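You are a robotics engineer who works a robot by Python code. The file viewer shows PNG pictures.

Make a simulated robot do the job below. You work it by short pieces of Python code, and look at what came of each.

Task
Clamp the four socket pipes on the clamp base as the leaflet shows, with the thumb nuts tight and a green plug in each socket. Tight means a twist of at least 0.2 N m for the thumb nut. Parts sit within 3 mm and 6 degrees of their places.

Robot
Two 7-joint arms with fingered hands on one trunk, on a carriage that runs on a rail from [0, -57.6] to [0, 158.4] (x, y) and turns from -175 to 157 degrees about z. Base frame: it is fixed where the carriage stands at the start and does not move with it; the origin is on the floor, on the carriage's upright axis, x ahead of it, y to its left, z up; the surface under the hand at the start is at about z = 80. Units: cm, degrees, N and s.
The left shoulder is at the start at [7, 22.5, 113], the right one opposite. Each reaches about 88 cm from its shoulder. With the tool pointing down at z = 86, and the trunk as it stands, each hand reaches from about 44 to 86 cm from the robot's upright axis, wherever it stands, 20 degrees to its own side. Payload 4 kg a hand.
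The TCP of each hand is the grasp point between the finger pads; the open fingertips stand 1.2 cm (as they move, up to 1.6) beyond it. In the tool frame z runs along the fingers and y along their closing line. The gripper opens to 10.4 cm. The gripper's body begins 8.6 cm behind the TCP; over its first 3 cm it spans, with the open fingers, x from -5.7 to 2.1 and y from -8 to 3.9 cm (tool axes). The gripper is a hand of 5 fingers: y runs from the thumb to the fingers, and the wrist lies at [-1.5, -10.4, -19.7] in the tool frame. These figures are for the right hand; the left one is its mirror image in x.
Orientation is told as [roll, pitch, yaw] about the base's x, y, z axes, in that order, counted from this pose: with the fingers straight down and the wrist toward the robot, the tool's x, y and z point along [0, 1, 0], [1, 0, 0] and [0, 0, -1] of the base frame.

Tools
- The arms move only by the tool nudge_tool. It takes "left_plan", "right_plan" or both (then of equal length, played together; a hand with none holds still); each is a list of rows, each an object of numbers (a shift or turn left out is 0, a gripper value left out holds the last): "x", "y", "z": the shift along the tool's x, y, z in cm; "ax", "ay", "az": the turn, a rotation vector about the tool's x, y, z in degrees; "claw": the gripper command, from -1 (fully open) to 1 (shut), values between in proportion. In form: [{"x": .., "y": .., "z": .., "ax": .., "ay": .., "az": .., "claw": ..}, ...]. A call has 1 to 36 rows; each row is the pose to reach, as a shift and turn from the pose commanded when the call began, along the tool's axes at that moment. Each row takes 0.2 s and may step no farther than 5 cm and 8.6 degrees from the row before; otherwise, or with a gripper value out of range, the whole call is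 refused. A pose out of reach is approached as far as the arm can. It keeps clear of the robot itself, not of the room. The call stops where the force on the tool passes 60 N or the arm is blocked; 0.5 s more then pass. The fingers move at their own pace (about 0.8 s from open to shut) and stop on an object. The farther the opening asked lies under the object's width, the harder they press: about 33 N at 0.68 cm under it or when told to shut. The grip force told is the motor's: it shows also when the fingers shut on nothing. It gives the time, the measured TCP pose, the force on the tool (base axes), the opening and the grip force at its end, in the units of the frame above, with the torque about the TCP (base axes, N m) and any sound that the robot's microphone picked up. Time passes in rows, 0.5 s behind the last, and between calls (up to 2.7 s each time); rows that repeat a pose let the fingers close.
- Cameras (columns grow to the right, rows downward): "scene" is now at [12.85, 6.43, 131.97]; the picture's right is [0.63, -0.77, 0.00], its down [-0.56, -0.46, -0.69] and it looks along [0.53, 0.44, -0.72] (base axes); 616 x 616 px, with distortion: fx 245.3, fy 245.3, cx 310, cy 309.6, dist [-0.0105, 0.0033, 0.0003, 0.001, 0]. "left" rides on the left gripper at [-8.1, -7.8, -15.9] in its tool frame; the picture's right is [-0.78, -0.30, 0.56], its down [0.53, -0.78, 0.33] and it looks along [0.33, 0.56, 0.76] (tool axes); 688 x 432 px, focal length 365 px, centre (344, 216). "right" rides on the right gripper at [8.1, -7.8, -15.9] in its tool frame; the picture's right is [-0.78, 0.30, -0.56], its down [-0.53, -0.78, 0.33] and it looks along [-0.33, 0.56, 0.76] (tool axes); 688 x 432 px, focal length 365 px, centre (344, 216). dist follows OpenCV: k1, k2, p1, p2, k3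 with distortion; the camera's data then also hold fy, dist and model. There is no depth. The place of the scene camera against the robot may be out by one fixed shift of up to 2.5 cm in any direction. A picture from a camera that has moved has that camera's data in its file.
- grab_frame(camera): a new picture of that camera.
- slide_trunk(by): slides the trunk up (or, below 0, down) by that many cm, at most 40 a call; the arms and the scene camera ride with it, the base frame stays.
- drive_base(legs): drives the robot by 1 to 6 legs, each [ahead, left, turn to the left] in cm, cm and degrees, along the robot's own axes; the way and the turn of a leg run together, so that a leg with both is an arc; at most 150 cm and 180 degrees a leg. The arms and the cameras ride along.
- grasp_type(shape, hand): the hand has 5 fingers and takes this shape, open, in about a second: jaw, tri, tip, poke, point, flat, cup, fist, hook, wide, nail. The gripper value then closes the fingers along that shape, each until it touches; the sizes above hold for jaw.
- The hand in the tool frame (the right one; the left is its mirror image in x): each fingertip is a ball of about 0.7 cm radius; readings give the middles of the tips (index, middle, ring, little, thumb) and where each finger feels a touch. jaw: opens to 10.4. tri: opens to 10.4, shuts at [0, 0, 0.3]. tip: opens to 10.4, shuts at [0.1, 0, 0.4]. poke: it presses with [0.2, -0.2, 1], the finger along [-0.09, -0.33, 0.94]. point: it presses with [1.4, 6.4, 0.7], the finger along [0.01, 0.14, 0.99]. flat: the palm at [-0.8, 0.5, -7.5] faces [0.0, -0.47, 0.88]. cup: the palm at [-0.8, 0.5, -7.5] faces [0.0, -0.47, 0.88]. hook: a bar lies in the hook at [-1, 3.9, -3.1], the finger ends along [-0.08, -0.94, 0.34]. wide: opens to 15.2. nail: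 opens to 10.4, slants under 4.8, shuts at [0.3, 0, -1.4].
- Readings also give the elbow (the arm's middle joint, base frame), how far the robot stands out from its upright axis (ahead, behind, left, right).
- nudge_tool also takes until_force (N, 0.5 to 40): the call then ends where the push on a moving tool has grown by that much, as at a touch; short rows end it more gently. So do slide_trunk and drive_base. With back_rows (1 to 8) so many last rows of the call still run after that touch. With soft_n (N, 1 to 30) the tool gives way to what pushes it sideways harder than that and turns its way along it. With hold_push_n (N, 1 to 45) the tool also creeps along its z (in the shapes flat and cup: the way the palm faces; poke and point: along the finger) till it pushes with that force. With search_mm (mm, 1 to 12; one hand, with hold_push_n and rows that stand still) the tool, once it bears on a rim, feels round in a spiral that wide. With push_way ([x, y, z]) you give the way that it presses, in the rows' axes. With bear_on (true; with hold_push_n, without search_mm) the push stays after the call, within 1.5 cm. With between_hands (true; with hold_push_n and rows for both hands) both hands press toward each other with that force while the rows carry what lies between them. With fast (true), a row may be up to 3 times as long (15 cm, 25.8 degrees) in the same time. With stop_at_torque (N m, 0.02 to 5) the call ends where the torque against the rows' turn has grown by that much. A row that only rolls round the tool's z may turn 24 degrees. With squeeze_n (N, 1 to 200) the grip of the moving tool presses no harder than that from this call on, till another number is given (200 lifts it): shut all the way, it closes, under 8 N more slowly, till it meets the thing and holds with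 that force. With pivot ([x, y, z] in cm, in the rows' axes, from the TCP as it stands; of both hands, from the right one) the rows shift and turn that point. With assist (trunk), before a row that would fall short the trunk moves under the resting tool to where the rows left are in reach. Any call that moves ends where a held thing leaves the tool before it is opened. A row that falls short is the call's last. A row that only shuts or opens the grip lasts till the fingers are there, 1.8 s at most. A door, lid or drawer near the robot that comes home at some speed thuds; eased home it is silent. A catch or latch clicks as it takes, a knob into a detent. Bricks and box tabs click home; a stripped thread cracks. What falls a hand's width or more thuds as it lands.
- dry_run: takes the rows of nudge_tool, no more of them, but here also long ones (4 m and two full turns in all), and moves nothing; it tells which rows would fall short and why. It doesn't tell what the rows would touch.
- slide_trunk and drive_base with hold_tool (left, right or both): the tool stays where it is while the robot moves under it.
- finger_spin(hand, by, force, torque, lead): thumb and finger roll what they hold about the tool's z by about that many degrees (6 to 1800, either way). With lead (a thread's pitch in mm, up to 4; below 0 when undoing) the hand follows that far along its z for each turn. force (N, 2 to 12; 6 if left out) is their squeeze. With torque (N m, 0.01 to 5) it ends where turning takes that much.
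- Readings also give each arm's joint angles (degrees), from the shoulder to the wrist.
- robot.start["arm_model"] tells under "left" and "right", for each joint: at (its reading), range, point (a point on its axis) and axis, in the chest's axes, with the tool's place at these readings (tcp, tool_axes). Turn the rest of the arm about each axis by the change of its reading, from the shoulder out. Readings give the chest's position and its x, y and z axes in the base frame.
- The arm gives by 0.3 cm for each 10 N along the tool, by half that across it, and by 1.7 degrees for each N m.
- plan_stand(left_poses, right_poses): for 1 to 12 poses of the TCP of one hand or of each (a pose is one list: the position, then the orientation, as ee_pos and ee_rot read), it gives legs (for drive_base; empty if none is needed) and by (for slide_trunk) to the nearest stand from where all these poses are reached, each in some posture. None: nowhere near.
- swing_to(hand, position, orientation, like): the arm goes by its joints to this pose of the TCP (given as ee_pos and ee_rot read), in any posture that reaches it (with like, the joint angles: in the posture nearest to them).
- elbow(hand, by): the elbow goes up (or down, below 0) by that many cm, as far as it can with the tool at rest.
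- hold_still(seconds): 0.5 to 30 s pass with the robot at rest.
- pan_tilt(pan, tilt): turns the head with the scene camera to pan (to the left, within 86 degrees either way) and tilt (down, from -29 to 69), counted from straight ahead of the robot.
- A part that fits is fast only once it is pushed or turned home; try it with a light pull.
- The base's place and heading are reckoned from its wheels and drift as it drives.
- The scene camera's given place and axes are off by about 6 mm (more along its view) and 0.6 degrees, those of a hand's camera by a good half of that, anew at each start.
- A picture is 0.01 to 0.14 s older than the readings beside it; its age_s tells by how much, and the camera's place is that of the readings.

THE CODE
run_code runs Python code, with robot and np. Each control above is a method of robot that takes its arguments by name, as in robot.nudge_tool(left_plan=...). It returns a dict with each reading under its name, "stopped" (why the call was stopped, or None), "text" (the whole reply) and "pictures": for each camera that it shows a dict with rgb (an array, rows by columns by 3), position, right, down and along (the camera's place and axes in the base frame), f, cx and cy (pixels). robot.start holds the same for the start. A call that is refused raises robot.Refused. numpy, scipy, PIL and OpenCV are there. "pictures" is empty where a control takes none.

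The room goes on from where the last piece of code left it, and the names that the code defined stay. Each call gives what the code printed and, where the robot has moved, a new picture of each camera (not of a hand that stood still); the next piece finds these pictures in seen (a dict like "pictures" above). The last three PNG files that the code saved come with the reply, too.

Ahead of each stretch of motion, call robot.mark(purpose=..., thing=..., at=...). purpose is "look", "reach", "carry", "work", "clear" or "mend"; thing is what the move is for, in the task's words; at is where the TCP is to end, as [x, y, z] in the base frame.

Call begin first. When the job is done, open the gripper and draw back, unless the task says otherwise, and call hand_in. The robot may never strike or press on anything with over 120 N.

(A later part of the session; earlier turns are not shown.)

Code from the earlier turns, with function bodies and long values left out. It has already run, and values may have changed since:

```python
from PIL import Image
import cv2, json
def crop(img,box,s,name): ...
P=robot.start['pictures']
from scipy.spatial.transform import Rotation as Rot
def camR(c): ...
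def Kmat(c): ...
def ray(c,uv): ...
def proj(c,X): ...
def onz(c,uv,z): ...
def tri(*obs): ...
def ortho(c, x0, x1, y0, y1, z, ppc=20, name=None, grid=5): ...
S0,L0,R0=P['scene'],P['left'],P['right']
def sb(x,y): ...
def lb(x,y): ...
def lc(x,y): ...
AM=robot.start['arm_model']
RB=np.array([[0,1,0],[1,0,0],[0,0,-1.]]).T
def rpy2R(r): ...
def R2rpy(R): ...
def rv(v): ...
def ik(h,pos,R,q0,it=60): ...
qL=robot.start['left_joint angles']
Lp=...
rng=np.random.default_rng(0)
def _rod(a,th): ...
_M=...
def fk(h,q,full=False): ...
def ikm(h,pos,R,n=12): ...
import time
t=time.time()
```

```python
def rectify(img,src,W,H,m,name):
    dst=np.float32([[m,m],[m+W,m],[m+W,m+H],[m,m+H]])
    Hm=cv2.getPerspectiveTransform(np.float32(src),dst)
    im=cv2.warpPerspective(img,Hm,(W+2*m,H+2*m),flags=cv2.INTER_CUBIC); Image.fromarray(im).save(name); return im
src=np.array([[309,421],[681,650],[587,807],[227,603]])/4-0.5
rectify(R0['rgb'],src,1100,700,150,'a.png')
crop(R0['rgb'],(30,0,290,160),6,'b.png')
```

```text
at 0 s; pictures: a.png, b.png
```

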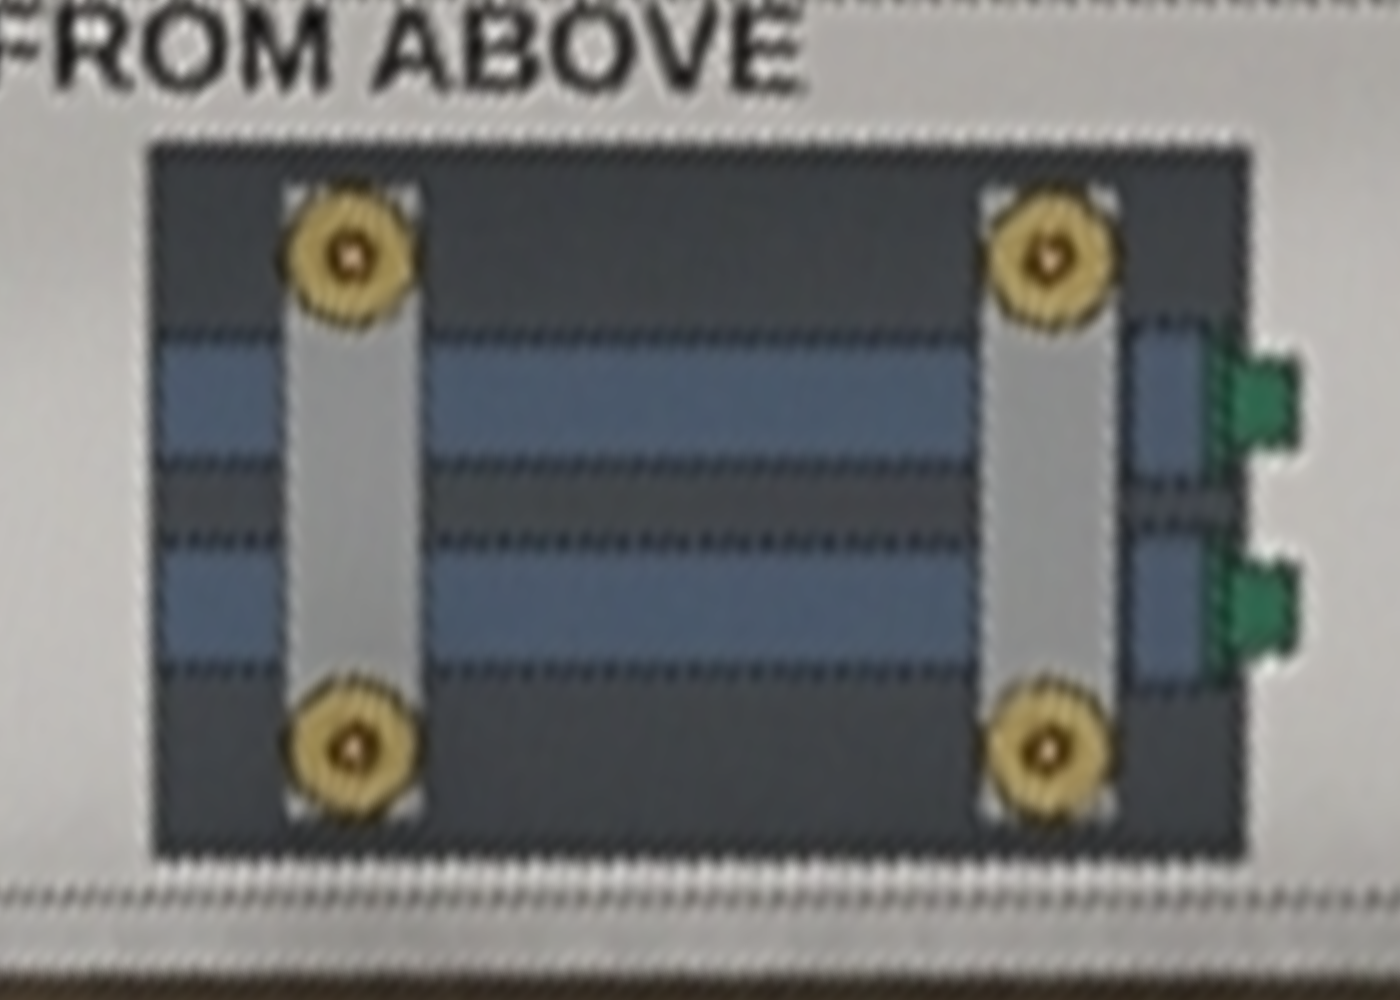

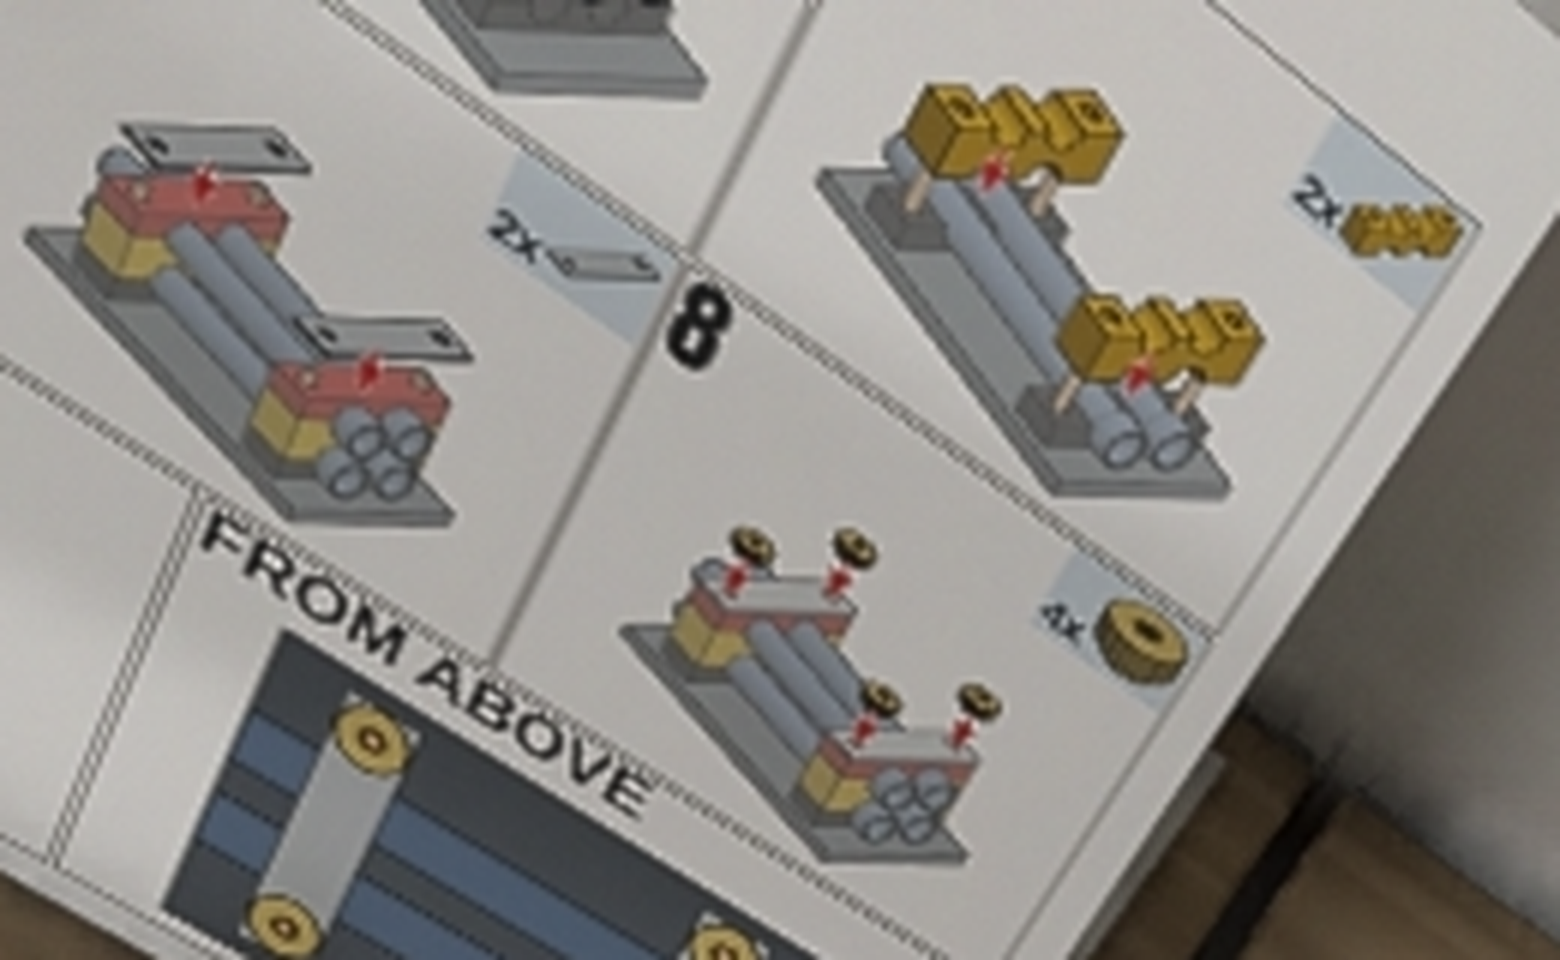

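```python
LOG=[]   # every picture with its readings
ST=dict(robot.start)
def rec(r,tag=''):
    global ST
    ST={**ST,**{k:v for k,v in r.items() if k!='pictures'}}
    for k,p in r.get('pictures',{}).items():
        p=dict(p); p['cam']=k; p['tag']=tag; p['st']={a:b for a,b in ST.items() if a not in('text','arm_model','pictures')}; p['id']=len(LOG); LOG.append(p)
    return r
rec(robot.start,'start')
robot.mark(purpose='reach',thing='black saddle',at=[37.3,77.6,110.9])
r=rec(robot.drive_base(legs=[[0,35,0]]),'drive'); print(r['text'])
robot.mark(purpose='look',thing='clamp base and parts',at=[37.3,77.6,110.9])
r=rec(robot.pan_tilt(pan=15,tilt=52),'head'); print(r['text'], r['pictures'].keys())
```

```text
clock: 2.1
left_ee_pos: [37.17, 78.22, 110.7]
left_ee_rot: [-0.1, 0.1, 0.0]
left_wrist_force: [-0.1, 0.2, -0.3]
left_ft_torque: [-0.04, -0.03, -0.04]
left_width: 10.35
left_grip_force: 0.1
left_shape: jaw
left_fingertips: [[-0.52, 5.8, 0.23], [1.11, 5.81, 0.4], [2.79, 5.96, -0.07], [4.36, 5.67, -1.98], [0.05, -5.85, 0.19]]
left_joint angles: [-13.4, 79.7, 59.0, 124.8, 89.3, -100.3, 26.3]
left_elbow: [6.77, 91.74, 108.33]
right_ee_pos: [62.26, 39.19, 114.09]
right_ee_rot: [-0.2, 0.0, 0.3]
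right_wrist_force: [-0.1, 0.7, 0.2]
right_ft_torque: [-0.05, 0.0, -0.01]
right_width: 10.35
right_grip_force: 0.1
right_shape: jaw
right_fingertips: [[0.6, 5.86, 0.33], [-1.08, 5.89, 0.36], [-2.74, 5.91, 0.02], [-4.36, 5.67, -1.9], [0.05, -5.94, 0.22]]
right_joint angles: [110.1, 9.0, -82.7, 73.7, -107.3, 89.6, -116.3]
right_elbow: [39.01, 9.71, 124.81]
trunk travel left (down, up): [-62.5, 31.5]
robot x, y, heading: [-0.05, 35.19, 0.3]
stands out: [70.0, 22.8, 145.1, 114.9]
chest position: [0.02, 35.54, 112.96]
chest axes: [[1.0, 0.003, 0.0], [-0.003, 1.0, -0.0026], [0.0, 0.0026, 1.0]]
head pan, tilt: [39.3, 46.4]
clock: 3.4
left_ee_pos: [37.01, 77.88, 110.93]
left_ee_rot: [0.0, 0.1, 0.0]
left_wrist_force: [-0.4, -0.6, -0.2]
left_ft_torque: [-0.03, 0.01, -0.01]
left_width: 10.35
left_grip_force: 0.2
left_shape: jaw
left_fingertips: [[-0.52, 5.8, 0.23], [1.11, 5.81, 0.4], [2.79, 5.96, -0.07], [4.36, 5.67, -1.98], [0.05, -5.85, 0.19]]
left_joint angles: [-13.4, 79.7, 59.0, 124.8, 89.2, -100.3, 26.3]
left_elbow: [6.77, 91.74, 108.33]
right_ee_pos: [62.31, 38.68, 113.96]
right_ee_rot: [-0.1, 0.0, 0.2]
right_wrist_force: [-0.4, 0.5, -0.1]
right_ft_torque: [-0.01, 0.0, 0.01]
right_width: 10.35
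right_grip_force: 0.1
right_shape: jaw
right_fingertips: [[0.6, 5.86, 0.33], [-1.08, 5.89, 0.36], [-2.74, 5.91, 0.02], [-4.36, 5.67, -1.9], [0.05, -5.94, 0.22]]
right_joint angles: [110.1, 9.0, -82.7, 73.8, -107.3, 89.6, -116.3]
right_elbow: [39.01, 9.71, 124.81]
trunk travel left (down, up): [-62.5, 31.5]
robot x, y, heading: [-0.05, 35.14, 0.3]
stands out: [70.0, 22.8, 145.2, 114.9]
chest position: [-0.12, 35.15, 113.0]
chest axes: [[1.0, 0.003, 0.0], [-0.003, 1.0, 0.0002], [0.0, -0.0002, 1.0]]
head pan, tilt: [14.9, 51.9] dict_keys([])
at 3 s; pictures: scene, right, left
```

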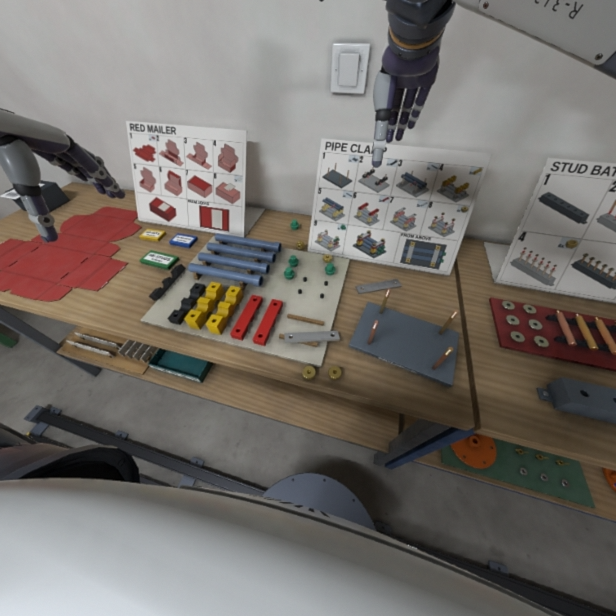

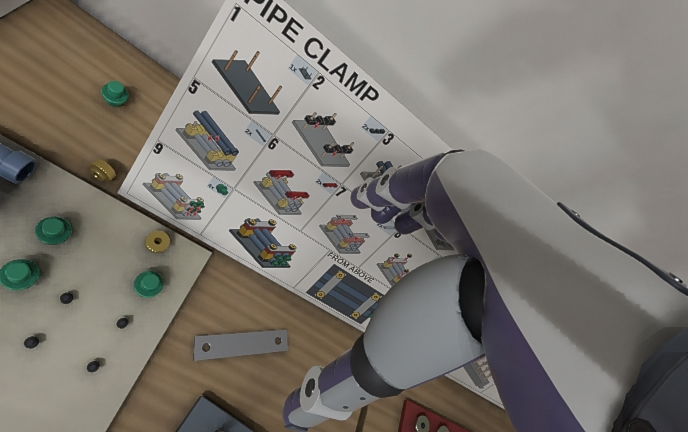

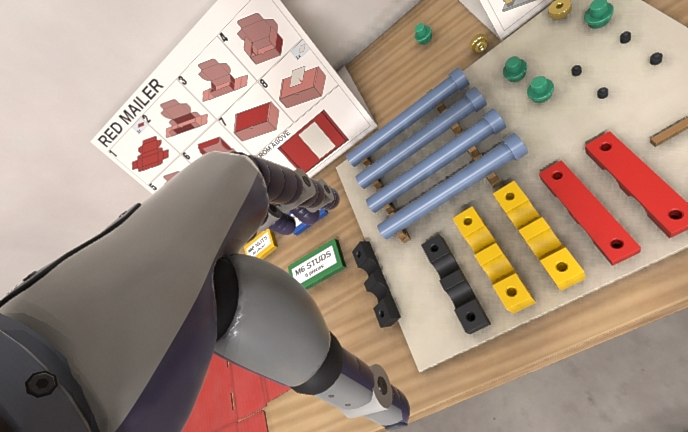

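```python
def snap(cam,tag=''):
    r=robot.grab_frame(camera=cam); rec(r,tag); return LOG[-1]
r=robot.grab_frame(camera='left'); print(r.keys(), r['text'][:300])
L1=snap('left','stand'); R1=snap('right','stand'); S1=snap('scene','stand')
print(L1['position'],seen['left']['position'])
crop(L1['rgb'],(330,110,688,380),4,'a.png')
crop(R1['rgb'],(0,0,400,300),4,'b.png')
crop(L1['rgb'],(330,0,688,200),4,'c.png')
```

```text
dict_keys(['stopped', 'text', 'taken', 'pictures']) taken
[ 29.18  69.74 127.01] [ 29.18  69.74 127.01]
at 3 s; pictures: a.png, b.png, c.png
```

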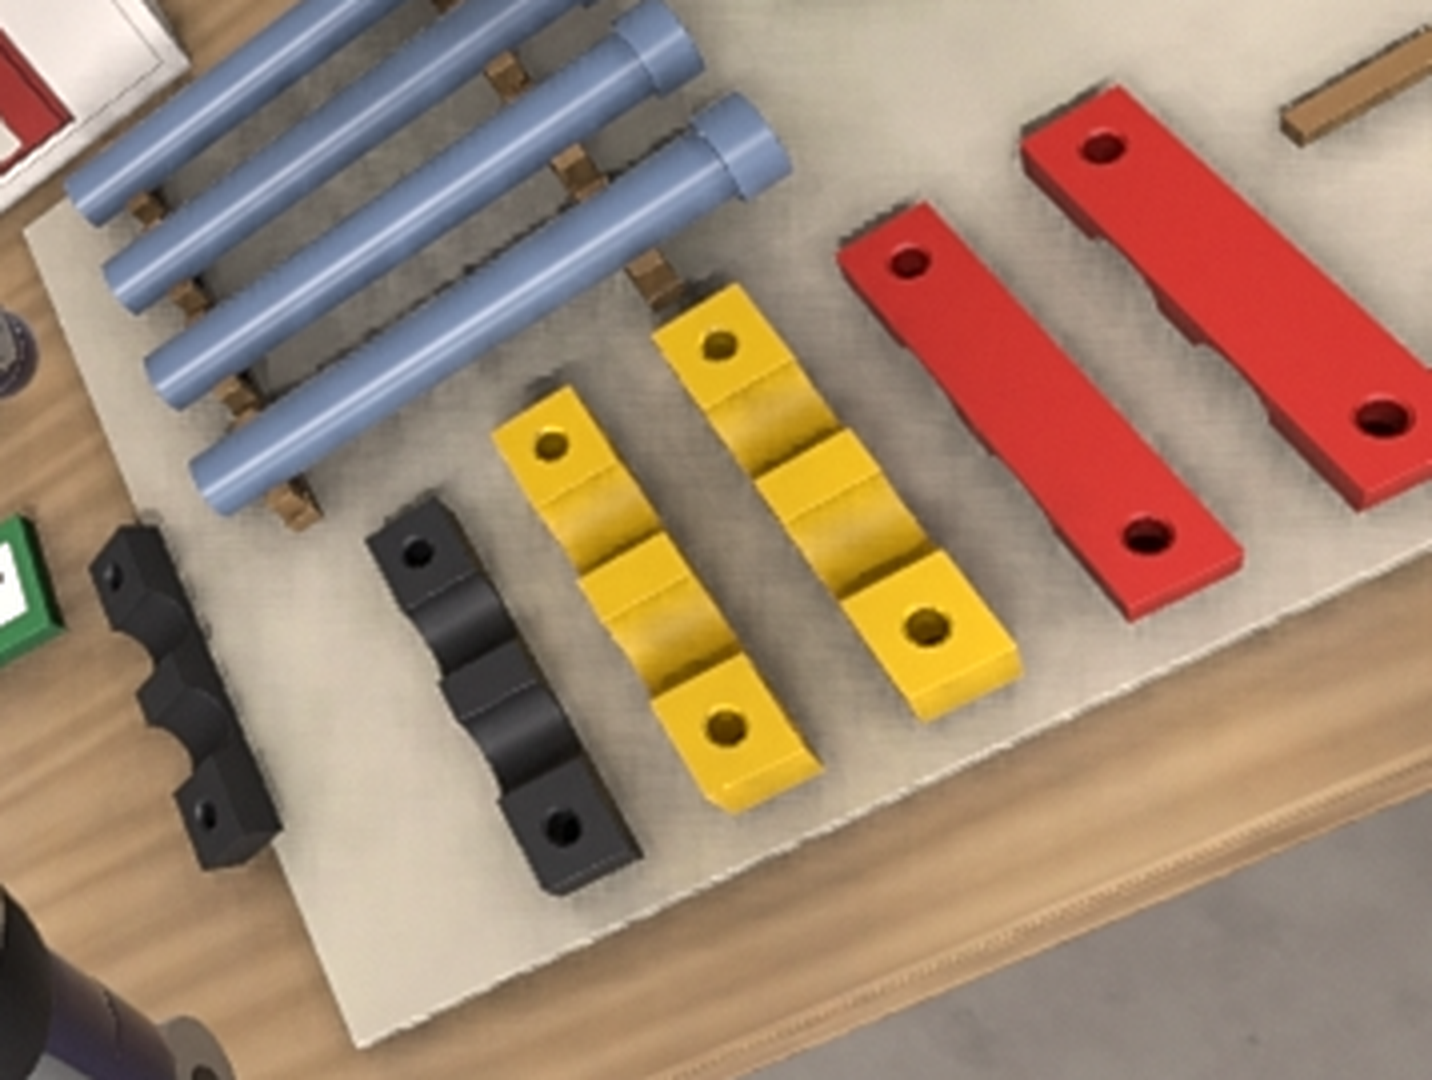

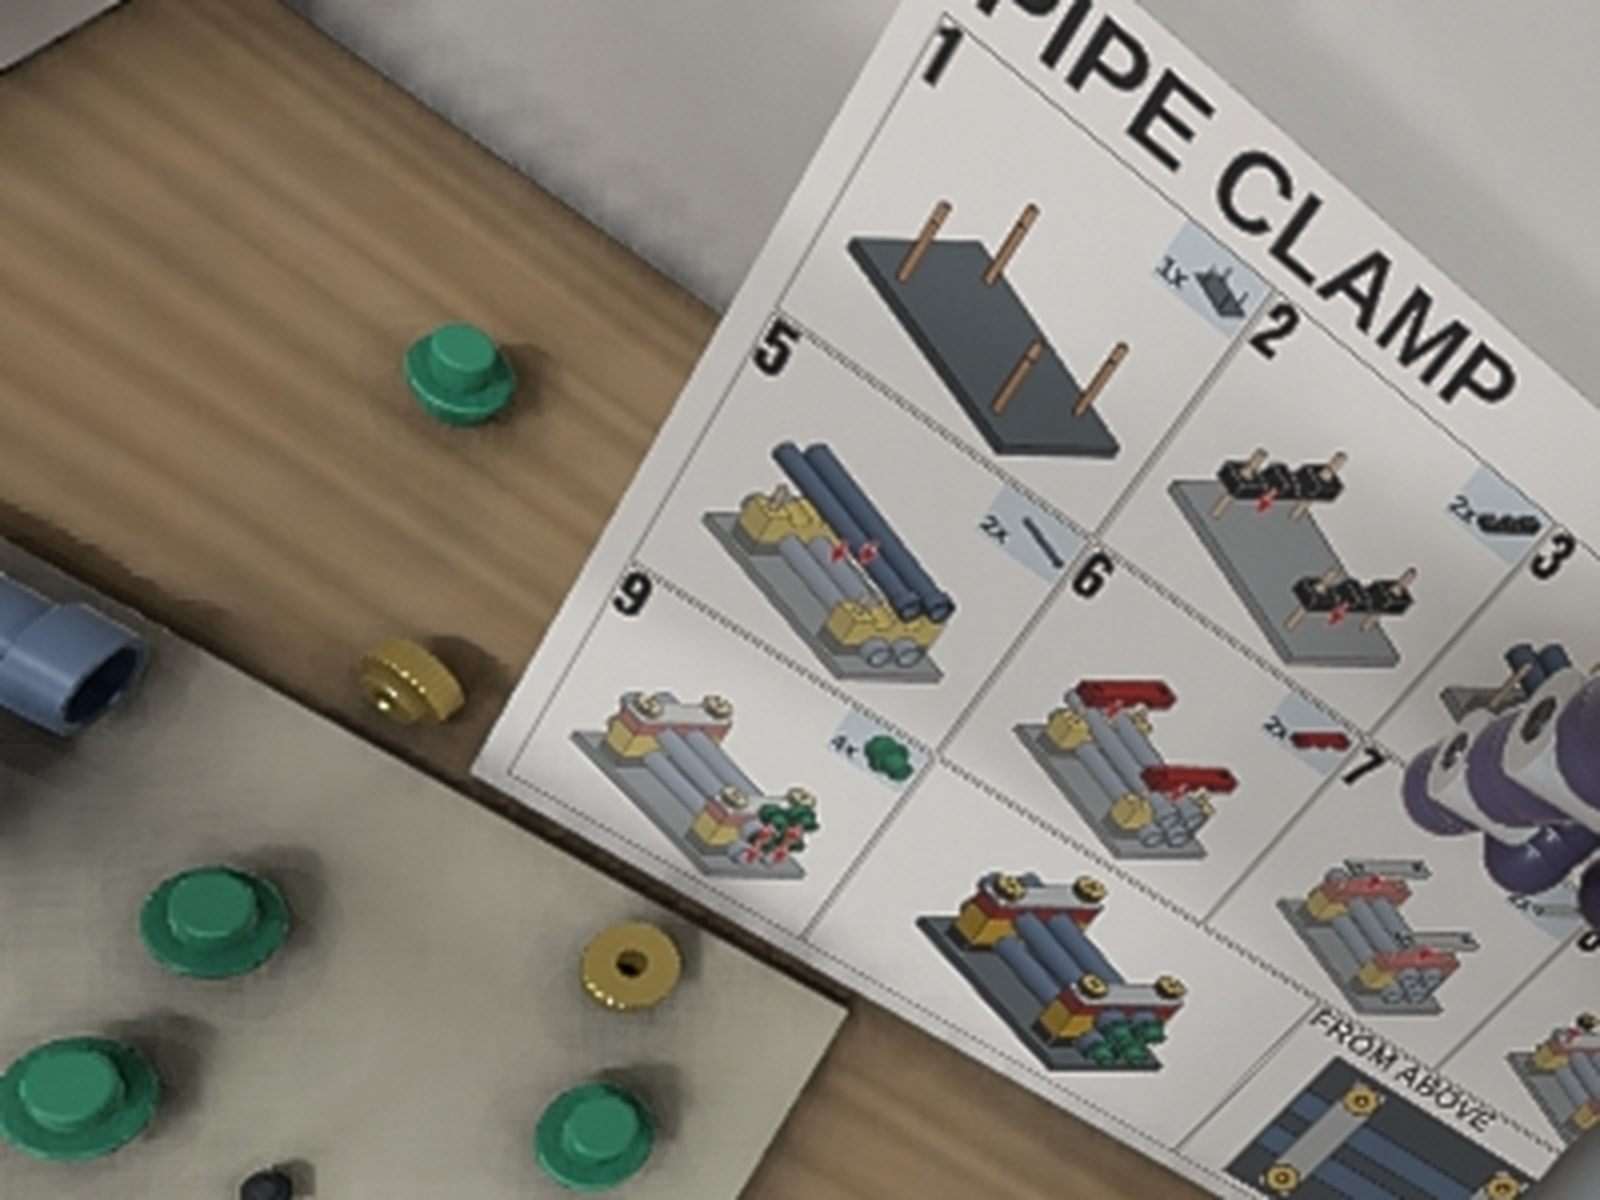

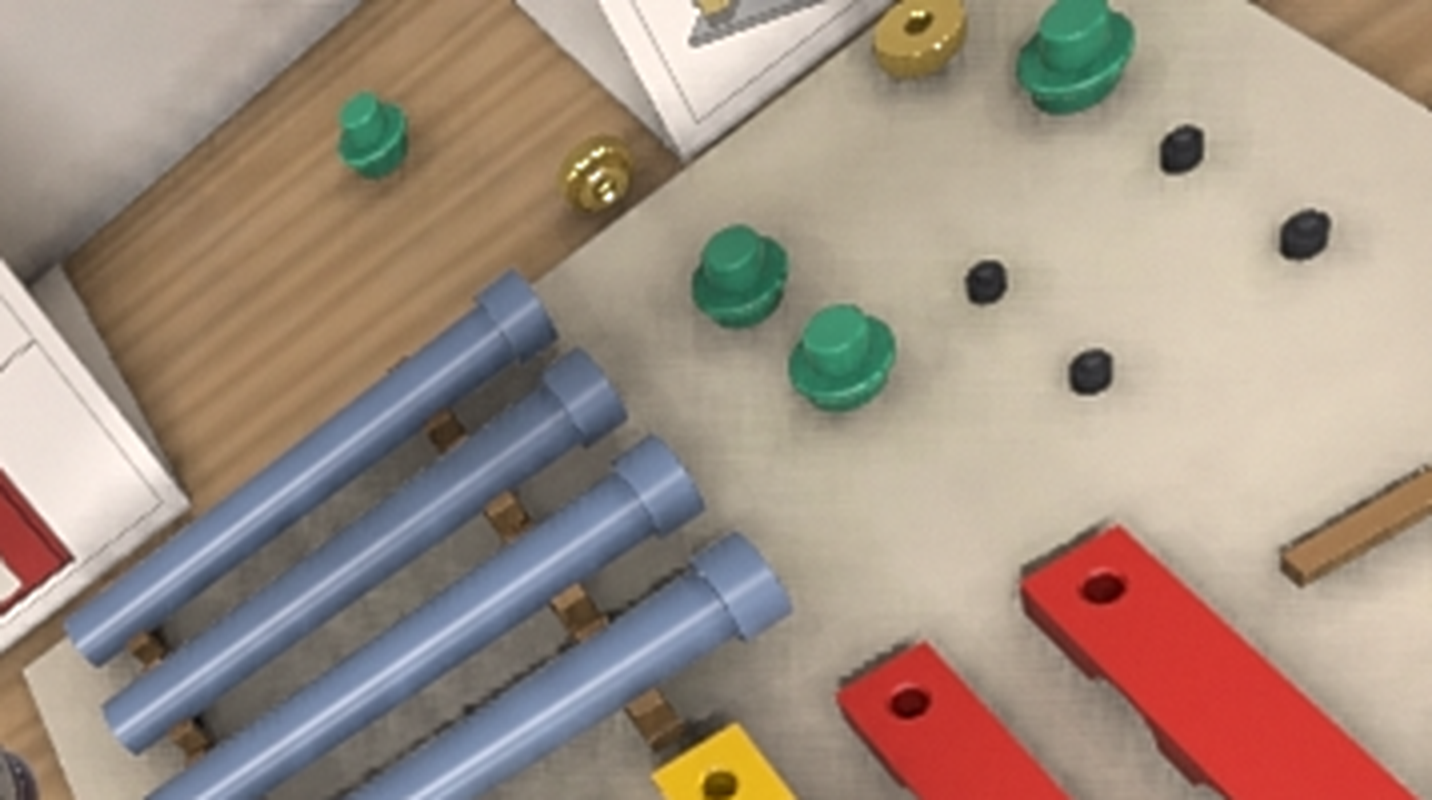

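```python
from scipy.spatial.transform import Slerp
def pose(h): return np.array(ST[h+'_ee_pos'],float), rpy2R(ST[h+'_ee_rot'])
def claw(w,full=10.4): return float(np.clip(1-2*w/full,-1,1))
def dense(wps,rad=4.0,n=60):
    # wps: list of (pos,R); rounded corners; returns dense pos, rot and waypoint parameter
    Ps=np.array([w[0] for w in wps],float); N=len(wps)
    out=[];ts=[]
    L=np.linalg.norm(np.diff(Ps,axis=0),axis=1)
    rads=rad if hasattr(rad,'__len__') else [rad]*N
    fa=[0]*N;fb=[0]*N
    for i in range(1,N-1):
        fa[i]=min(0.5 if i>1 else 0.8,rads[i]/max(L[i-1],1e-6)); fb[i]=min(0.5 if i<N-2 else 0.8,rads[i]/max(L[i],1e-6))
    sl=Slerp(np.arange(N),Rot.from_matrix([w[1] for w in wps]))
    for i in range(N-1):
        for s in np.linspace(fb[i],1-fa[i+1],n): out.append(Ps[i]+s*(Ps[i+1]-Ps[i])); ts.append(i+s)
        if i<N-2:
            a=Ps[i+1]+fa[i+1]*(Ps[i]-Ps[i+1]); b=Ps[i+1]+fb[i+1]*(Ps[i+2]-Ps[i+1])
            for s in np.linspace(0,1,n)[1:-1]:
                out.append((1-s)**2*a+2*s*(1-s)*Ps[i+1]+s*s*b); ts.append((1-s)**2*(i+1-fa[i+1])+2*s*(1-s)*(i+1)+s*s*(i+1+fb[i+1]))
    ts=np.clip(ts,0,N-1)
    return np.array(out),sl(ts),np.array(ts)
def plan(h,wps,w=None,v=4.2,av=7.8,rad=4.0,n=None,ease=(2.0,2.5),start=None,wspan=(0,1),full=10.4):
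    p0,R0_=pose(h) if start is None else start
    W=[(p0,R0_)]+[(np.array(p,float),(rpy2R(R) if np.ndim(R)==1 else R)) for p,R in wps]
    Pd,Rd,ts=dense(W,rad)
    dl=np.linalg.norm(np.diff(Pd,axis=0),axis=1); da=np.degrees((Rd[:-1].inv()*Rd[1:]).magnitude())
    s=np.r_[0,np.cumsum(np.maximum(np.maximum(dl/v,da/av),1e-9))]; S=s[-1]
    def prof(n):
        k=np.arange(n)+0.5; sp=np.minimum(1,np.minimum((k+0.3)/ease[0],(n-k+0.1)/ease[1])); return sp
    if n is None:
        n=1
        while prof(n).sum()<S: n+=1
    sp=prof(n); u=np.cumsum(sp)/sp.sum()*S
    sl=Slerp(s,Rd); rows=[];poses=[]
    w0=ST[h+'_width']
    for k,uu in enumerate(np.clip(u,0,S)):
        p=np.array([np.interp(uu,s,Pd[:,j]) for j in range(3)]); R=sl(uu).as_matrix()
        d=R0_.T@(p-p0); a=np.degrees(Rot.from_matrix(R0_.T@R).as_rotvec())
        row=dict(x=d[0],y=d[1],z=d[2],ax=a[0],ay=a[1],az=a[2]); row={k_:round(float(x),4) for k_,x in row.items()}
        if w is not None:
            f=np.clip(((k+1)/n-wspan[0])/max(wspan[1]-wspan[0],1e-6),0,1)
            if f>0: row['claw']=claw(w0+(w-w0)*f,full)
        rows.append(row);poses.append((p,R))
    return rows
def show(r,hs=('left','right')):
    print('t',r.get('clock'),'stopped:',r.get('stopped'))
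    for h in hs:
        print(h,r[h+'_ee_pos'],r[h+'_ee_rot'],'F',r[h+'_wrist_force'],'T',r[h+'_ft_torque'],'w',r[h+'_width'],'g',r[h+'_grip_force'],'q',r[h+'_joint angles'])
    known=set(robot.start.keys())
    for k in r:
        if k not in known: print('  ',k,':',r[k])
def la(x,y): return (330+x/4-0.5,110+y/4-0.5)
def lcc(x,y): return (330+x/4-0.5,y/4-0.5)
for n,a,b in [('red2 far',lb(617,667),la(1103,147)),('red1 far',lb(500,738),la(909,263)),('yel1 near',lb(304,1130),la(727,728)),('yel2 near',lb(421,1072),la(928,627)),('blk near',lb(232,1180),la(563,827)),('peg',lb(627,362),lcc(986,282)),('peg',lb(799,378),lcc(1305,234)),('rail corner',lb(731,659),la(1281,113)),('leaflet corner',lb(495,182),lcc(683,160))]:
    print(n,*tri((L0,a),(L1,b)))
print(onz(L1,[la(417,552),la(563,827)],82.2))
rows=plan('left',[([45,76,93],[0,0,-90])],w=5)
print(len(rows)); print(robot.dry_run(left_plan=rows)['text'])
rows=plan('left',[([45,76,93],[0,0,-90]),([45,76,82],[0,0,-90]),([45,76,95],[0,0,-90]),([47,18,95],[0,0,-99]),([47,18,83],[0,0,-99])],v=10,av=15)
print(len(rows)); print(robot.dry_run(left_plan=rows)['text'])
```

```text
red2 far [49.1  56.81 82.73] [array([-0.1, -0.2]), array([0.3, 0.2])]
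red1 far [49.06 62.35 82.68] [array([-0.2, -0.2]), array([0.3, 0.3])]
yel1 near [39.38 73.33 84.44] [array([-0. , -0.1]), array([0.1, 0.1])]
yel2 near [39.36 67.79 84.52] [array([-0.1, -0.2]), array([0.2, 0.3])]
blk near [39.38 78.87 82.6 ] [array([-0. , -0.1]), array([0.1, 0.2])]
peg [60.67 52.61 81.43] [array([-0.2, -0.3]), array([0.3, 0.3])]
peg [55.82 46.58 81.47] [array([-0.3, -0.4]), array([0.5, 0.5])]
rail corner [47.71 53.04 81.76] [array([-0.4, -0.6]), array([0.7, 0.7])]
leaflet corner [73.77 55.73 80.47] [array([-0.3, -0.4]), array([0.4, 0.4])]
[[49.31 79.02 82.2 ]
 [39.49 78.95 82.2 ]]
14
every row is in reach
left fingertips at the last pose, as now bent (base frame): [[44.5, 70.3, 92.7], [46.2, 70.2, 92.6], [47.9, 70.1, 93.0], [49.4, 70.4, 94.9], [45.1, 82.0, 92.7]]
17
every row is in reach
left fingertips at the last pose, as now bent (base frame): [[45.7, 12.4, 82.7], [47.4, 12.1, 82.6], [49.1, 11.7, 83.0], [50.6, 11.8, 84.9], [48.1, 23.9, 82.8]]
at 3 s; pictures: scene
```

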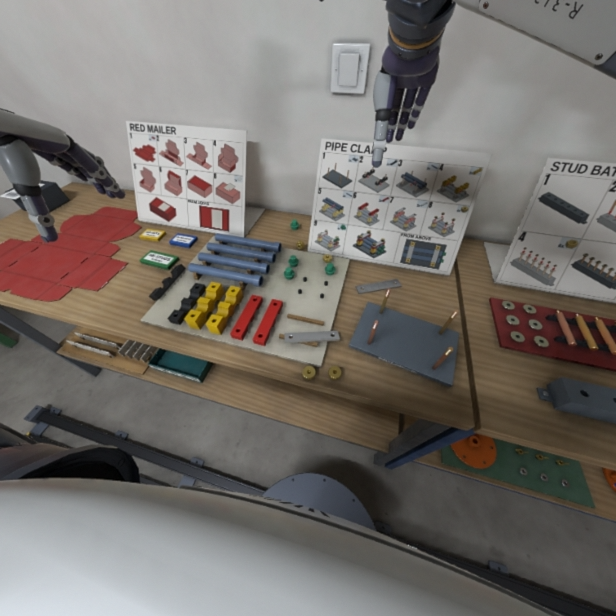

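```python
def mount(c):
    h=c['cam']; p=np.array(c['st'][h+'_ee_pos']); R=rpy2R(c['st'][h+'_ee_rot'])
    return R.T@(np.array(c['position'])-p), camR(c)@R
MN={'left':mount(LOG[2]) ,'right':mount(LOG[1])}
print([(c['id'],c['cam']) for c in LOG]); print(MN, mount(L1), mount(R1))
def vcam(h,p,R):
    t,M=MN[h]; Rc=M@R.T
    return dict(position=np.array(p)+R@t,right=Rc[0],down=Rc[1],along=Rc[2],f=365.4,cx=344.,cy=216.)
studs=np.array([[44.7,32.9,90],[54.4,31.2,90],[52.2,17.3,90],[42.5,19,90],[44.7,32.9,81.5],[54.4,31.2,81.5],[52.2,17.3,81.5],[42.5,19,81.5]])
chest=np.array(ST['chest position'])
for p,r in [([52,2,98],[25,0,0]),([52,2,98],[30,0,20]),([52,2,98],[30,-10,30]),([50,2,98],[20,-20,40]),([54,4,98],[30,-20,30]),([54,4,98],[20,-30,50]),([55,4,100],[35,-20,20])]:
    R=rpy2R(r); c=vcam('right',p,R); q,e,m=ik('right',np.array(p)-chest,R,ST['right_joint angles'])
    print(p,r,c['position'],np.round(proj(c,studs)).astype(int).tolist(),np.round(q),round(e,1),round(m))
```

```text
[(0, 'scene'), (1, 'right'), (2, 'left'), (3, 'left'), (4, 'right'), (5, 'scene')]
{'left': (array([ -8.12,  -7.84, -15.94]), array([[-0.78, -0.3 ,  0.56],
       [ 0.53, -0.78,  0.33],
       [ 0.33,  0.56,  0.76]])), 'right': (array([  8.06,  -8.09, -15.95]), array([[-0.78,  0.3 , -0.56],
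       [-0.54, -0.78,  0.33],
       [-0.33,  0.56,  0.76]]))} (array([ -8.14,  -7.86, -16.07]), array([[-0.78, -0.29,  0.56],
       [ 0.53, -0.78,  0.33],
       [ 0.34,  0.56,  0.76]])) (array([  8.26,  -7.81, -15.99]), array([[-0.78,  0.3 , -0.56],
       [-0.53, -0.78,  0.33],
       [-0.33,  0.56,  0.76]]))
[52, 2, 98] [25, 0, 0] [ 43.91   2.56 115.86] [[-190, 258], [-28, 159], [123, 246], [-11, 374], [-81, 304], [31, 218], [153, 289], [58, 393]] [  74.   84.  -68.  112.  -89.   52. -144.] 0.0 28
[52, 2, 98] [30, 0, 20] [ 44.74  -1.7  115.84] [[-10, 163], [108, 116], [187, 208], [60, 280], [48, 219], [140, 174], [209, 256], [111, 318]] [  39.   69.  -23.   98.  -77.   72. -172.] 0.3 0
[52, 2, 98] [30, -10, 30] [ 42.91  -4.39 114.17] [[46, 148], [158, 127], [208, 212], [76, 255], [80, 211], [173, 186], [218, 269], [111, 311]] [  30.   49.    4.   94.  -86.   89. -172.] 5.2 0
[50, 2, 98] [20, -20, 40] [ 38.17  -5.16 111.91] [[86, 111], [194, 119], [229, 202], [97, 207], [92, 180], [187, 180], [216, 264], [102, 279]] [  24.   45.   14.  100.  -86.   90. -172.] 10.2 0
[54, 4, 98] [30, -20, 30] [ 42.63  -3.71 112.  ] [[18, 186], [143, 169], [190, 256], [33, 299], [46, 257], [153, 232], [195, 322], [67, 370]] [  27.   43.    8.   95.  -88.   84. -172.] 7.2 0
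[54, 4, 98] [20, -30, 50] [ 42.17  -6.8  109.32] [[92, 145], [198, 165], [209, 242], [62, 230], [87, 216], [184, 226], [190, 314], [59, 315]] [  35.   34.   14.   85.  -87.   98. -172.] 15.3 0
[55, 4, 100] [35, -20, 20] [ 43.04  -3.06 113.85] [[-26, 261], [106, 220], [170, 306], [11, 383], [16, 327], [126, 281], [185, 368], [58, 445]] [  25.   47.    7.   98.  -87.   76. -172.] 3.6 0
at 3 s; pictures: none, as the robot has not moved
```

```python
def Rz(a): return rv([0,0,a])
tests={'park':([52,2,98],[30,0,20]),'park2':([54,4,98],[20,-30,50]),'ins':([45,13,83.4],[45,0,-9]),'ins2':([45,13,83.4],[35,0,-9]),'pick90':([61,57.5,83],[-45,0,90]),'pick60':([66,57.5,83],[-45,0,70]),'pick3':([66,46.5,83],[-45,0,60]),'plateB':([65,32,80.5],[0,0,28]),'plateBon':([47,18,89],[0,0,81]),'nut':([36,38.7,81.5],[0,0,45])}
for n,(p,r) in tests.items():
    res=ikm('right',np.array(p)-chest,rpy2R(r),24)
    A=[x for x in res if x[1][5]<0][:1];B=[x for x in res if x[1][5]>0][:2]
    print(n,'A',[(int(m),np.round(q).astype(int).tolist()) for m,q in A],'B',[(int(m),np.round(q).astype(int).tolist()) for m,q in B])
for p,r in [([52,2,98],[30,0,20]),([50,2,98],[20,-20,40])]:
    print(robot.dry_run(right_plan=plan('right',[(p,r)]))['text'])
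```

```text
park A [(45, [74, 79, -69, 98, 117, -58, 2])] B [(18, [123, -5, 126, 98, 92, 90, 87]), (18, [123, -5, 126, 98, 92, 90, 87])]
park2 A [(36, [30, 52, -4, 88, 113, -79, -39])] B [(55, [81, 76, -87, 88, -23, 55, 116]), (49, [60, 74, -60, 88, -33, 58, 123])]
ins A [(16, [-9, 70, -15, 127, 50, -28, 71])] B [(16, [-12, 66, -10, 127, -127, 32, -115]), (16, [2, 78, -30, 127, -139, 22, -96])]
ins2 A [(13, [6, 74, -28, 131, 40, -39, 80])] B [(13, [-5, 63, -13, 131, -135, 47, -113]), (13, [7, 74, -31, 131, -140, 38, -99])]
pick90 A [(19, [72, -3, -93, 72, 32, -39, -6])] B [(12, [93, -10, -123, 72, -148, 26, -150]), (7, [52, -7, -64, 72, -157, 49, 145])]
pick60 A [(8, [67, -15, -84, 54, 19, -50, 2])] B [(3, [89, -19, -121, 54, -138, 38, -151]), (3, [89, -19, -121, 54, -138, 38, -151])]
pick3 A [(24, [70, 1, -90, 74, 18, -60, 16])] B []
plateB A [(47, [73, 25, -86, 81, 54, -53, 37])] B [(37, [86, 23, -106, 81, -118, 42, -134]), (37, [86, 23, -106, 81, -118, 42, -135])]
plateBon A [(32, [52, 54, -50, 111, 93, -74, -34])] B [(31, [94, 60, -102, 111, -69, 50, 140]), (31, [93, 60, -102, 111, -69, 50, 140])]
nut A [(13, [40, 24, -69, 131, 26, -87, 40])] B [(13, [74, 27, -101, 131, -147, 70, -111]), (13, [74, 27, -101, 131, -147, 70, -111])]
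every row is in reach
right fingertips at the last pose, as now bent (base frame): [[57.2, 4.9, 98.1], [57.8, 3.6, 97.2], [58.4, 2.0, 96.7], [59.0, -0.2, 97.5], [46.4, 0.4, 97.9]]
right hand would fall short: row 9, 10, 11, 12 (row 9: joint 7 at its end (1 is at the shoulder); short by 2.6 cm and 3.0 degrees; another posture of the arm reaches the last pose; with assist the robot looks for a place from which the rows are in reach)
right fingertips at the last pose, as now bent (base frame): [[53.8, 6.3, 100.0], [55.0, 5.3, 99.4], [56.2, 4.0, 99.2], [57.0, 2.1, 100.3], [45.8, -1.2, 95.9]]
at 3 s; pictures: scene
```

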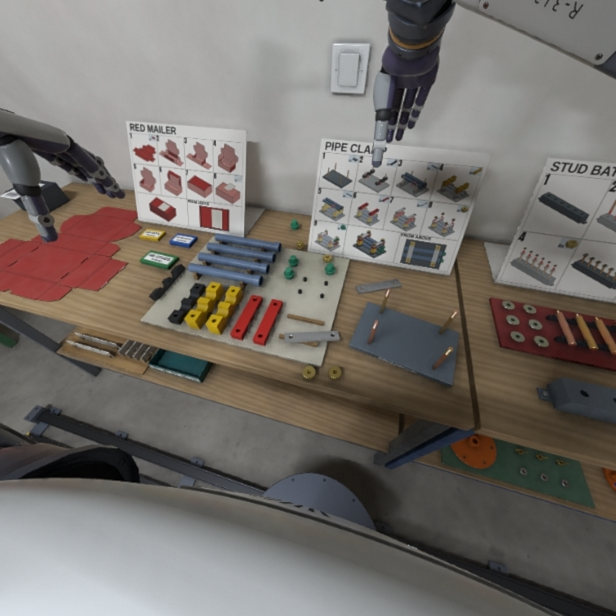

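```python
q0=np.array(ST['right_joint angles'])
hull=np.array([[0,6,1],[0,-6,1],[-5,6,-2],[8.1,-7.8,-15.9],[-1.5,-10.4,-19.7],[-5.8,3.9,-9]])
for p,r in [([52,2,98],[30,0,20]),([54,2,98],[25,-15,40]),([54,4,98],[20,-30,50])]:
    R=rpy2R(r)
    q1,e,m=ik('right',np.array(p)-chest,R,[70,70,-65,98,100,-60,0]); print(p,r,np.round(q1),e,m, np.round(proj(vcam('right',p,R),studs)).astype(int).tolist(),vcam('right',p,R)['position'])
    for s in np.linspace(0,1,9):
        pp,RR,pts,_=fk('right',q0+s*(q1-q0),True); H=pp+chest+hull@RR.T
        print('  ',np.round(pp+chest),'hand max x %.0f min z %.0f max y %.0f'%(H[:,0].max(),H[:,2].min(),H[:,1].max()),'elbow',np.round(pts[3]+chest))
print(tri((L0,(200+495/4,130+182/4)),(L1,lcc(683,160))), tri((L0,(190+18/4,130/4)),(S1,(321,139))), tri((R0,(1204/4,68/4)),(S1,(490,153))), onz(R1,(290/4,0),80.2),onz(R1,(715/4,310/4),80.2))
```

```text
[52, 2, 98] [30, 0, 20] [ 54.  76. -45.  98. 111. -63.   4.] 1.5899895615616736e-14 45.884295514624654 [[-10, 163], [108, 116], [187, 208], [60, 280], [48, 219], [140, 174], [209, 256], [111, 318]] [ 44.74  -1.7  115.84]
   [ 62.  39. 114.] hand max x 68 min z 113 max y 47 elbow [ 39.   9. 125.]
   [ 58.  45. 114.] hand max x 63 min z 110 max y 46 elbow [ 39.   4. 121.]
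   [ 57.  45. 123.] hand max x 63 min z 115 max y 48 elbow [ 38.  -0. 117.]
   [ 63.  37. 131.] hand max x 68 min z 121 max y 41 elbow [ 36.  -5. 113.]
   [ 71.  23. 131.] hand max x 72 min z 117 max y 30 elbow [ 33.  -9. 110.]
   [ 76.  10. 122.] hand max x 78 min z 110 max y 16 elbow [ 29. -13. 108.]
   [ 74.   2. 110.] hand max x 77 min z 107 max y 6 elbow [ 25. -16. 107.]
   [ 65.   0. 100.] hand max x 71 min z 97 max y 3 elbow [ 20. -18. 107.]
   [52.  2. 98.] hand max x 59 min z 97 max y 5 elbow [ 15. -20. 109.]
[54, 2, 98] [25, -15, 40] [ 41.  63. -23.  88. 114. -74. -25.] 3.01777182000224e-14 40.772435132598616 [[60, 122], [173, 121], [200, 209], [57, 226], [80, 189], [177, 182], [201, 270], [83, 293]] [ 44.11  -5.56 113.16]
   [ 62.  39. 114.] hand max x 68 min z 113 max y 47 elbow [ 39.   9. 125.]
   [ 57.  46. 115.] hand max x 64 min z 111 max y 48 elbow [ 39.   5. 120.]
   [ 57.  46. 125.] hand max x 63 min z 117 max y 50 elbow [ 39.   1. 115.]
   [ 65.  36. 134.] hand max x 69 min z 123 max y 41 elbow [ 37.  -3. 111.]
   [ 75.  20. 132.] hand max x 77 min z 117 max y 28 elbow [ 35.  -6. 107.]
   [ 80.   7. 121.] hand max x 82 min z 109 max y 13 elbow [ 31.  -9. 104.]
   [ 77.   0. 107.] hand max x 80 min z 104 max y 5 elbow [ 27. -13. 102.]
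   [67. -0. 98.] hand max x 73 min z 95 max y 4 elbow [ 23. -15. 102.]
   [54.  2. 98.] hand max x 62 min z 96 max y 6 elbow [ 19. -17. 102.]
[54, 4, 98] [20, -30, 50] [ 30.  52.  -5.  88. 114. -78. -39.] 2.457847001167218e-14 36.60017656533677 [[92, 145], [198, 165], [209, 242], [62, 230], [87, 216], [184, 226], [190, 314], [59, 315]] [ 42.17  -6.8  109.32]
   [ 62.  39. 114.] hand max x 68 min z 113 max y 47 elbow [ 39.   9. 125.]
   [ 56.  48. 116.] hand max x 63 min z 112 max y 50 elbow [ 40.   6. 119.]
   [ 56.  48. 127.] hand max x 62 min z 119 max y 52 elbow [ 39.   3. 114.]
   [ 64.  37. 136.] hand max x 68 min z 124 max y 42 elbow [ 38.  -0. 109.]
   [ 75.  21. 133.] hand max x 77 min z 117 max y 28 elbow [ 36.  -3. 104.]
   [ 80.   8. 120.] hand max x 83 min z 107 max y 14 elbow [ 32.  -6. 100.]
   [ 77.   2. 106.] hand max x 80 min z 103 max y 7 elbow [28. -9. 98.]
   [67.  3. 98.] hand max x 73 min z 94 max y 7 elbow [ 24. -12.  96.]
   [54.  4. 98.] hand max x 61 min z 94 max y 9 elbow [ 19. -14.  96.]
(array([73.75, 55.72, 80.4 ]), [array([-0.5, -0.6]), array([0.6, 0.8])]) (array([ 80.77,  52.88, 109.69]), [array([-3.6, -2.3]), array([0.3, 2.3])]) (array([ 86.32,  13.55, 108.53]), [array([-0.4, -5.9]), array([0.8, 1.9])]) [94.71 75.44 80.2 ] [94.53 59.37 80.2 ]
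at 3 s; pictures: none, as the robot has not moved
```

```python
p,rr=[51,2,99],[24,-8,34]
R=rpy2R(rr); q1,e,m=ik('right',np.array(p)-chest,R,[70,70,-65,98,100,-60,0]); print(np.round(q1),np.round(proj(vcam('right',p,R),studs)).astype(int).tolist())
mx=max((lambda o:(o[0]+chest+hull@o[1].T)[:,0].max())(fk('right',q0+s*(q1-q0))) for s in np.linspace(0,1,21)); print('max x',mx)
assert mx<79
robot.mark(purpose='look',thing='clamp base',at=p)
r=rec(robot.swing_to(hand='right',position=p,orientation=rr,like=[float(x) for x in q1]),'park'); show(r)
robot.mark(purpose='reach',thing='black saddle',at=[44.3,78.9,81.7])
r=rec(robot.grasp_type(shape='tri',hand='left'),'tri'); print(r['left_fingertips'],r['left_width'])
def go(h,wps,tag='',kw={},**k):
    rows=plan(h,wps,**k); r=rec(getattr(robot,'nudge_tool')(**{h+'_plan':rows},**kw),tag); print(len(rows),'rows',end=' '); show(r,(h,)); return r
r=go('left',[([44.3,78.9,90],[0,0,-90])],'hover blk1',w=5.0,wspan=(0.3,1)); print(r['left_fingertips'], r['pictures'].keys())
```

```text
[ 48.  76. -37.  98. 116. -66. -14.] [[62, 112], [174, 101], [220, 194], [90, 224], [88, 176], [182, 160], [221, 248], [116, 279]]
max x 78.76090695947308
t 8.9 stopped: None
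left [37.02, 77.89, 110.92] [0.0, 0.1, 0.0] F [-0.2, -0.1, 0.4] T [0.03, 0.03, -0.01] w 10.35 g 0.1 q [-13.3, 80.0, 59.0, 124.6, 89.5, -100.4, 26.3]
right [50.9, 1.86, 99.12] [24.1, -7.8, 33.8] F [-0.3, -1.5, 0.0] T [-0.01, 0.01, -0.03] w 10.37 g 0.1 q [48.8, 76.3, -37.7, 97.7, 117.3, -65.7, -14.4]
[[-0.89, 5.83, 0.32], [0.94, 5.91, 0.42], [2.66, -0.67, -4.94], [3.67, -1.01, -5.51], [0.05, -5.85, 0.19]] 10.2
14 rows t 13.8 stopped: None
left [44.3, 79.0, 89.86] [0.2, -0.1, -89.7] F [0.0, 0.7, 1.5] T [-0.05, -0.03, -0.02] w 4.96 g 0.0 q [-42.9, 106.9, 23.7, 87.7, 143.2, -71.5, -98.4]
   left joints allow a turn about the tool's z of : [100.0, -160.0]
[[-0.77, 3.12, 0.41], [0.94, 3.18, 0.37], [2.54, -0.71, -5.46], [3.71, -0.8, -6.17], [-0.05, -3.32, 0.24]] dict_keys([])
at 14 s; pictures: scene, right, left
```

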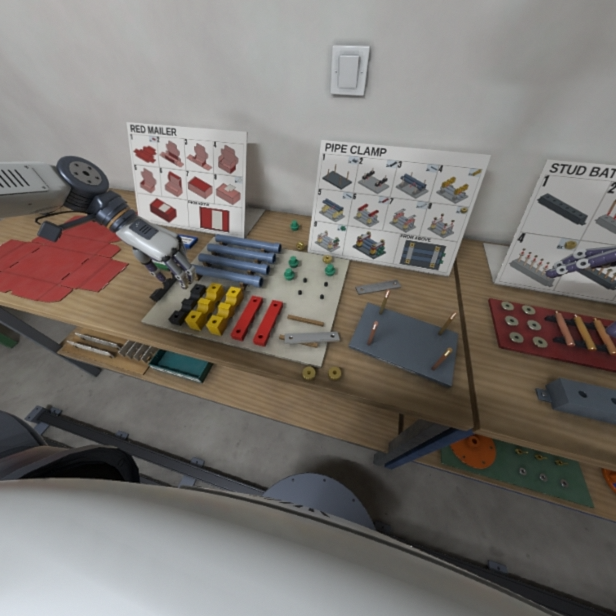

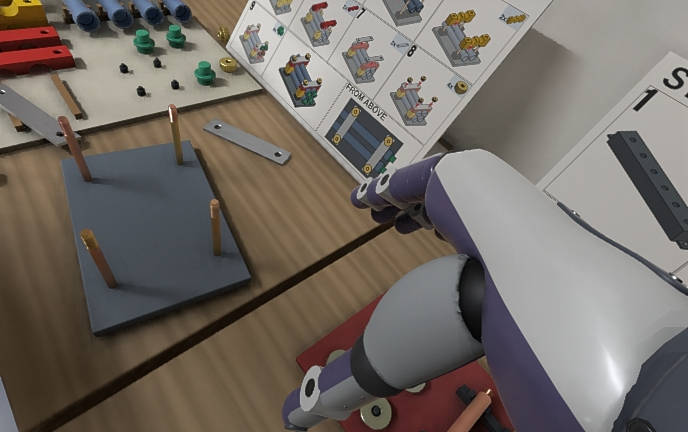

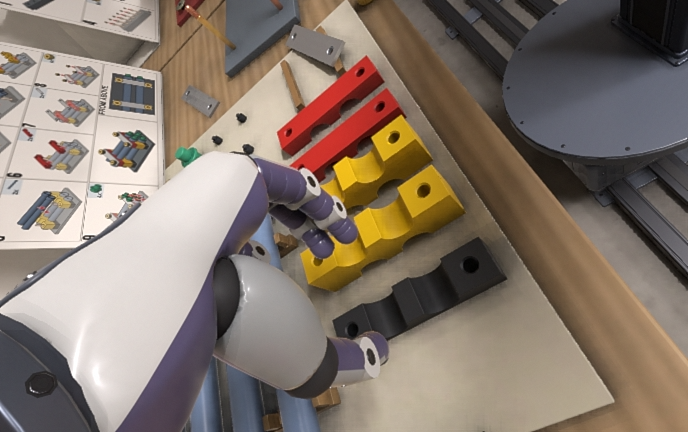

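```python
L2=snap('left','hover blk1'); R2=snap('right','park'); S2=snap('scene','hover blk1')
def zoom(c,box,s,name,marks=None,gamma=1.0,lines=None):
    img=c['rgb'] if isinstance(c,dict) else c
    x0,y0,x1,y1=box
    M=np.array([[1/s,0,x0+0.5/s-0.5],[0,1/s,y0+0.5/s-0.5]])
    im=cv2.warpAffine(img,M,(int((x1-x0)*s),int((y1-y0)*s)),flags=cv2.INTER_CUBIC|cv2.WARP_INVERSE_MAP)
    if gamma!=1: im=(255*(im/255.)**gamma).astype(np.uint8)
    T=lambda p:(np.array(p)-[x0,y0]+0.5)*s-0.5
    if lines is not None:
        for ln in lines:
            col=(255,0,255)
            if isinstance(ln,tuple): ln,col=ln
            cv2.polylines(im,[np.round(T(ln)*16).astype(np.int32)],False,col,1,cv2.LINE_AA,4)
    if marks is not None:
        for m in np.array(marks).reshape(-1,2): cv2.drawMarker(im,tuple(np.round(T(m)).astype(int).tolist()),(0,255,255),cv2.MARKER_CROSS,9,1)
    if name: Image.fromarray(im).save(name)
    return im
def Z(box,s): return lambda x,y:(box[0]+(x+0.5)/s-0.5,box[1]+(y+0.5)/s-0.5)
zoom(L2,(260,90,520,360),5,'a.png',gamma=0.75)
zoom(L2,(170,0,420,170),6,'b.png')
zoom(R2,(0,80,300,345),5,'c.png')
```

```text
at 14 s; pictures: a.png, b.png, c.png
```

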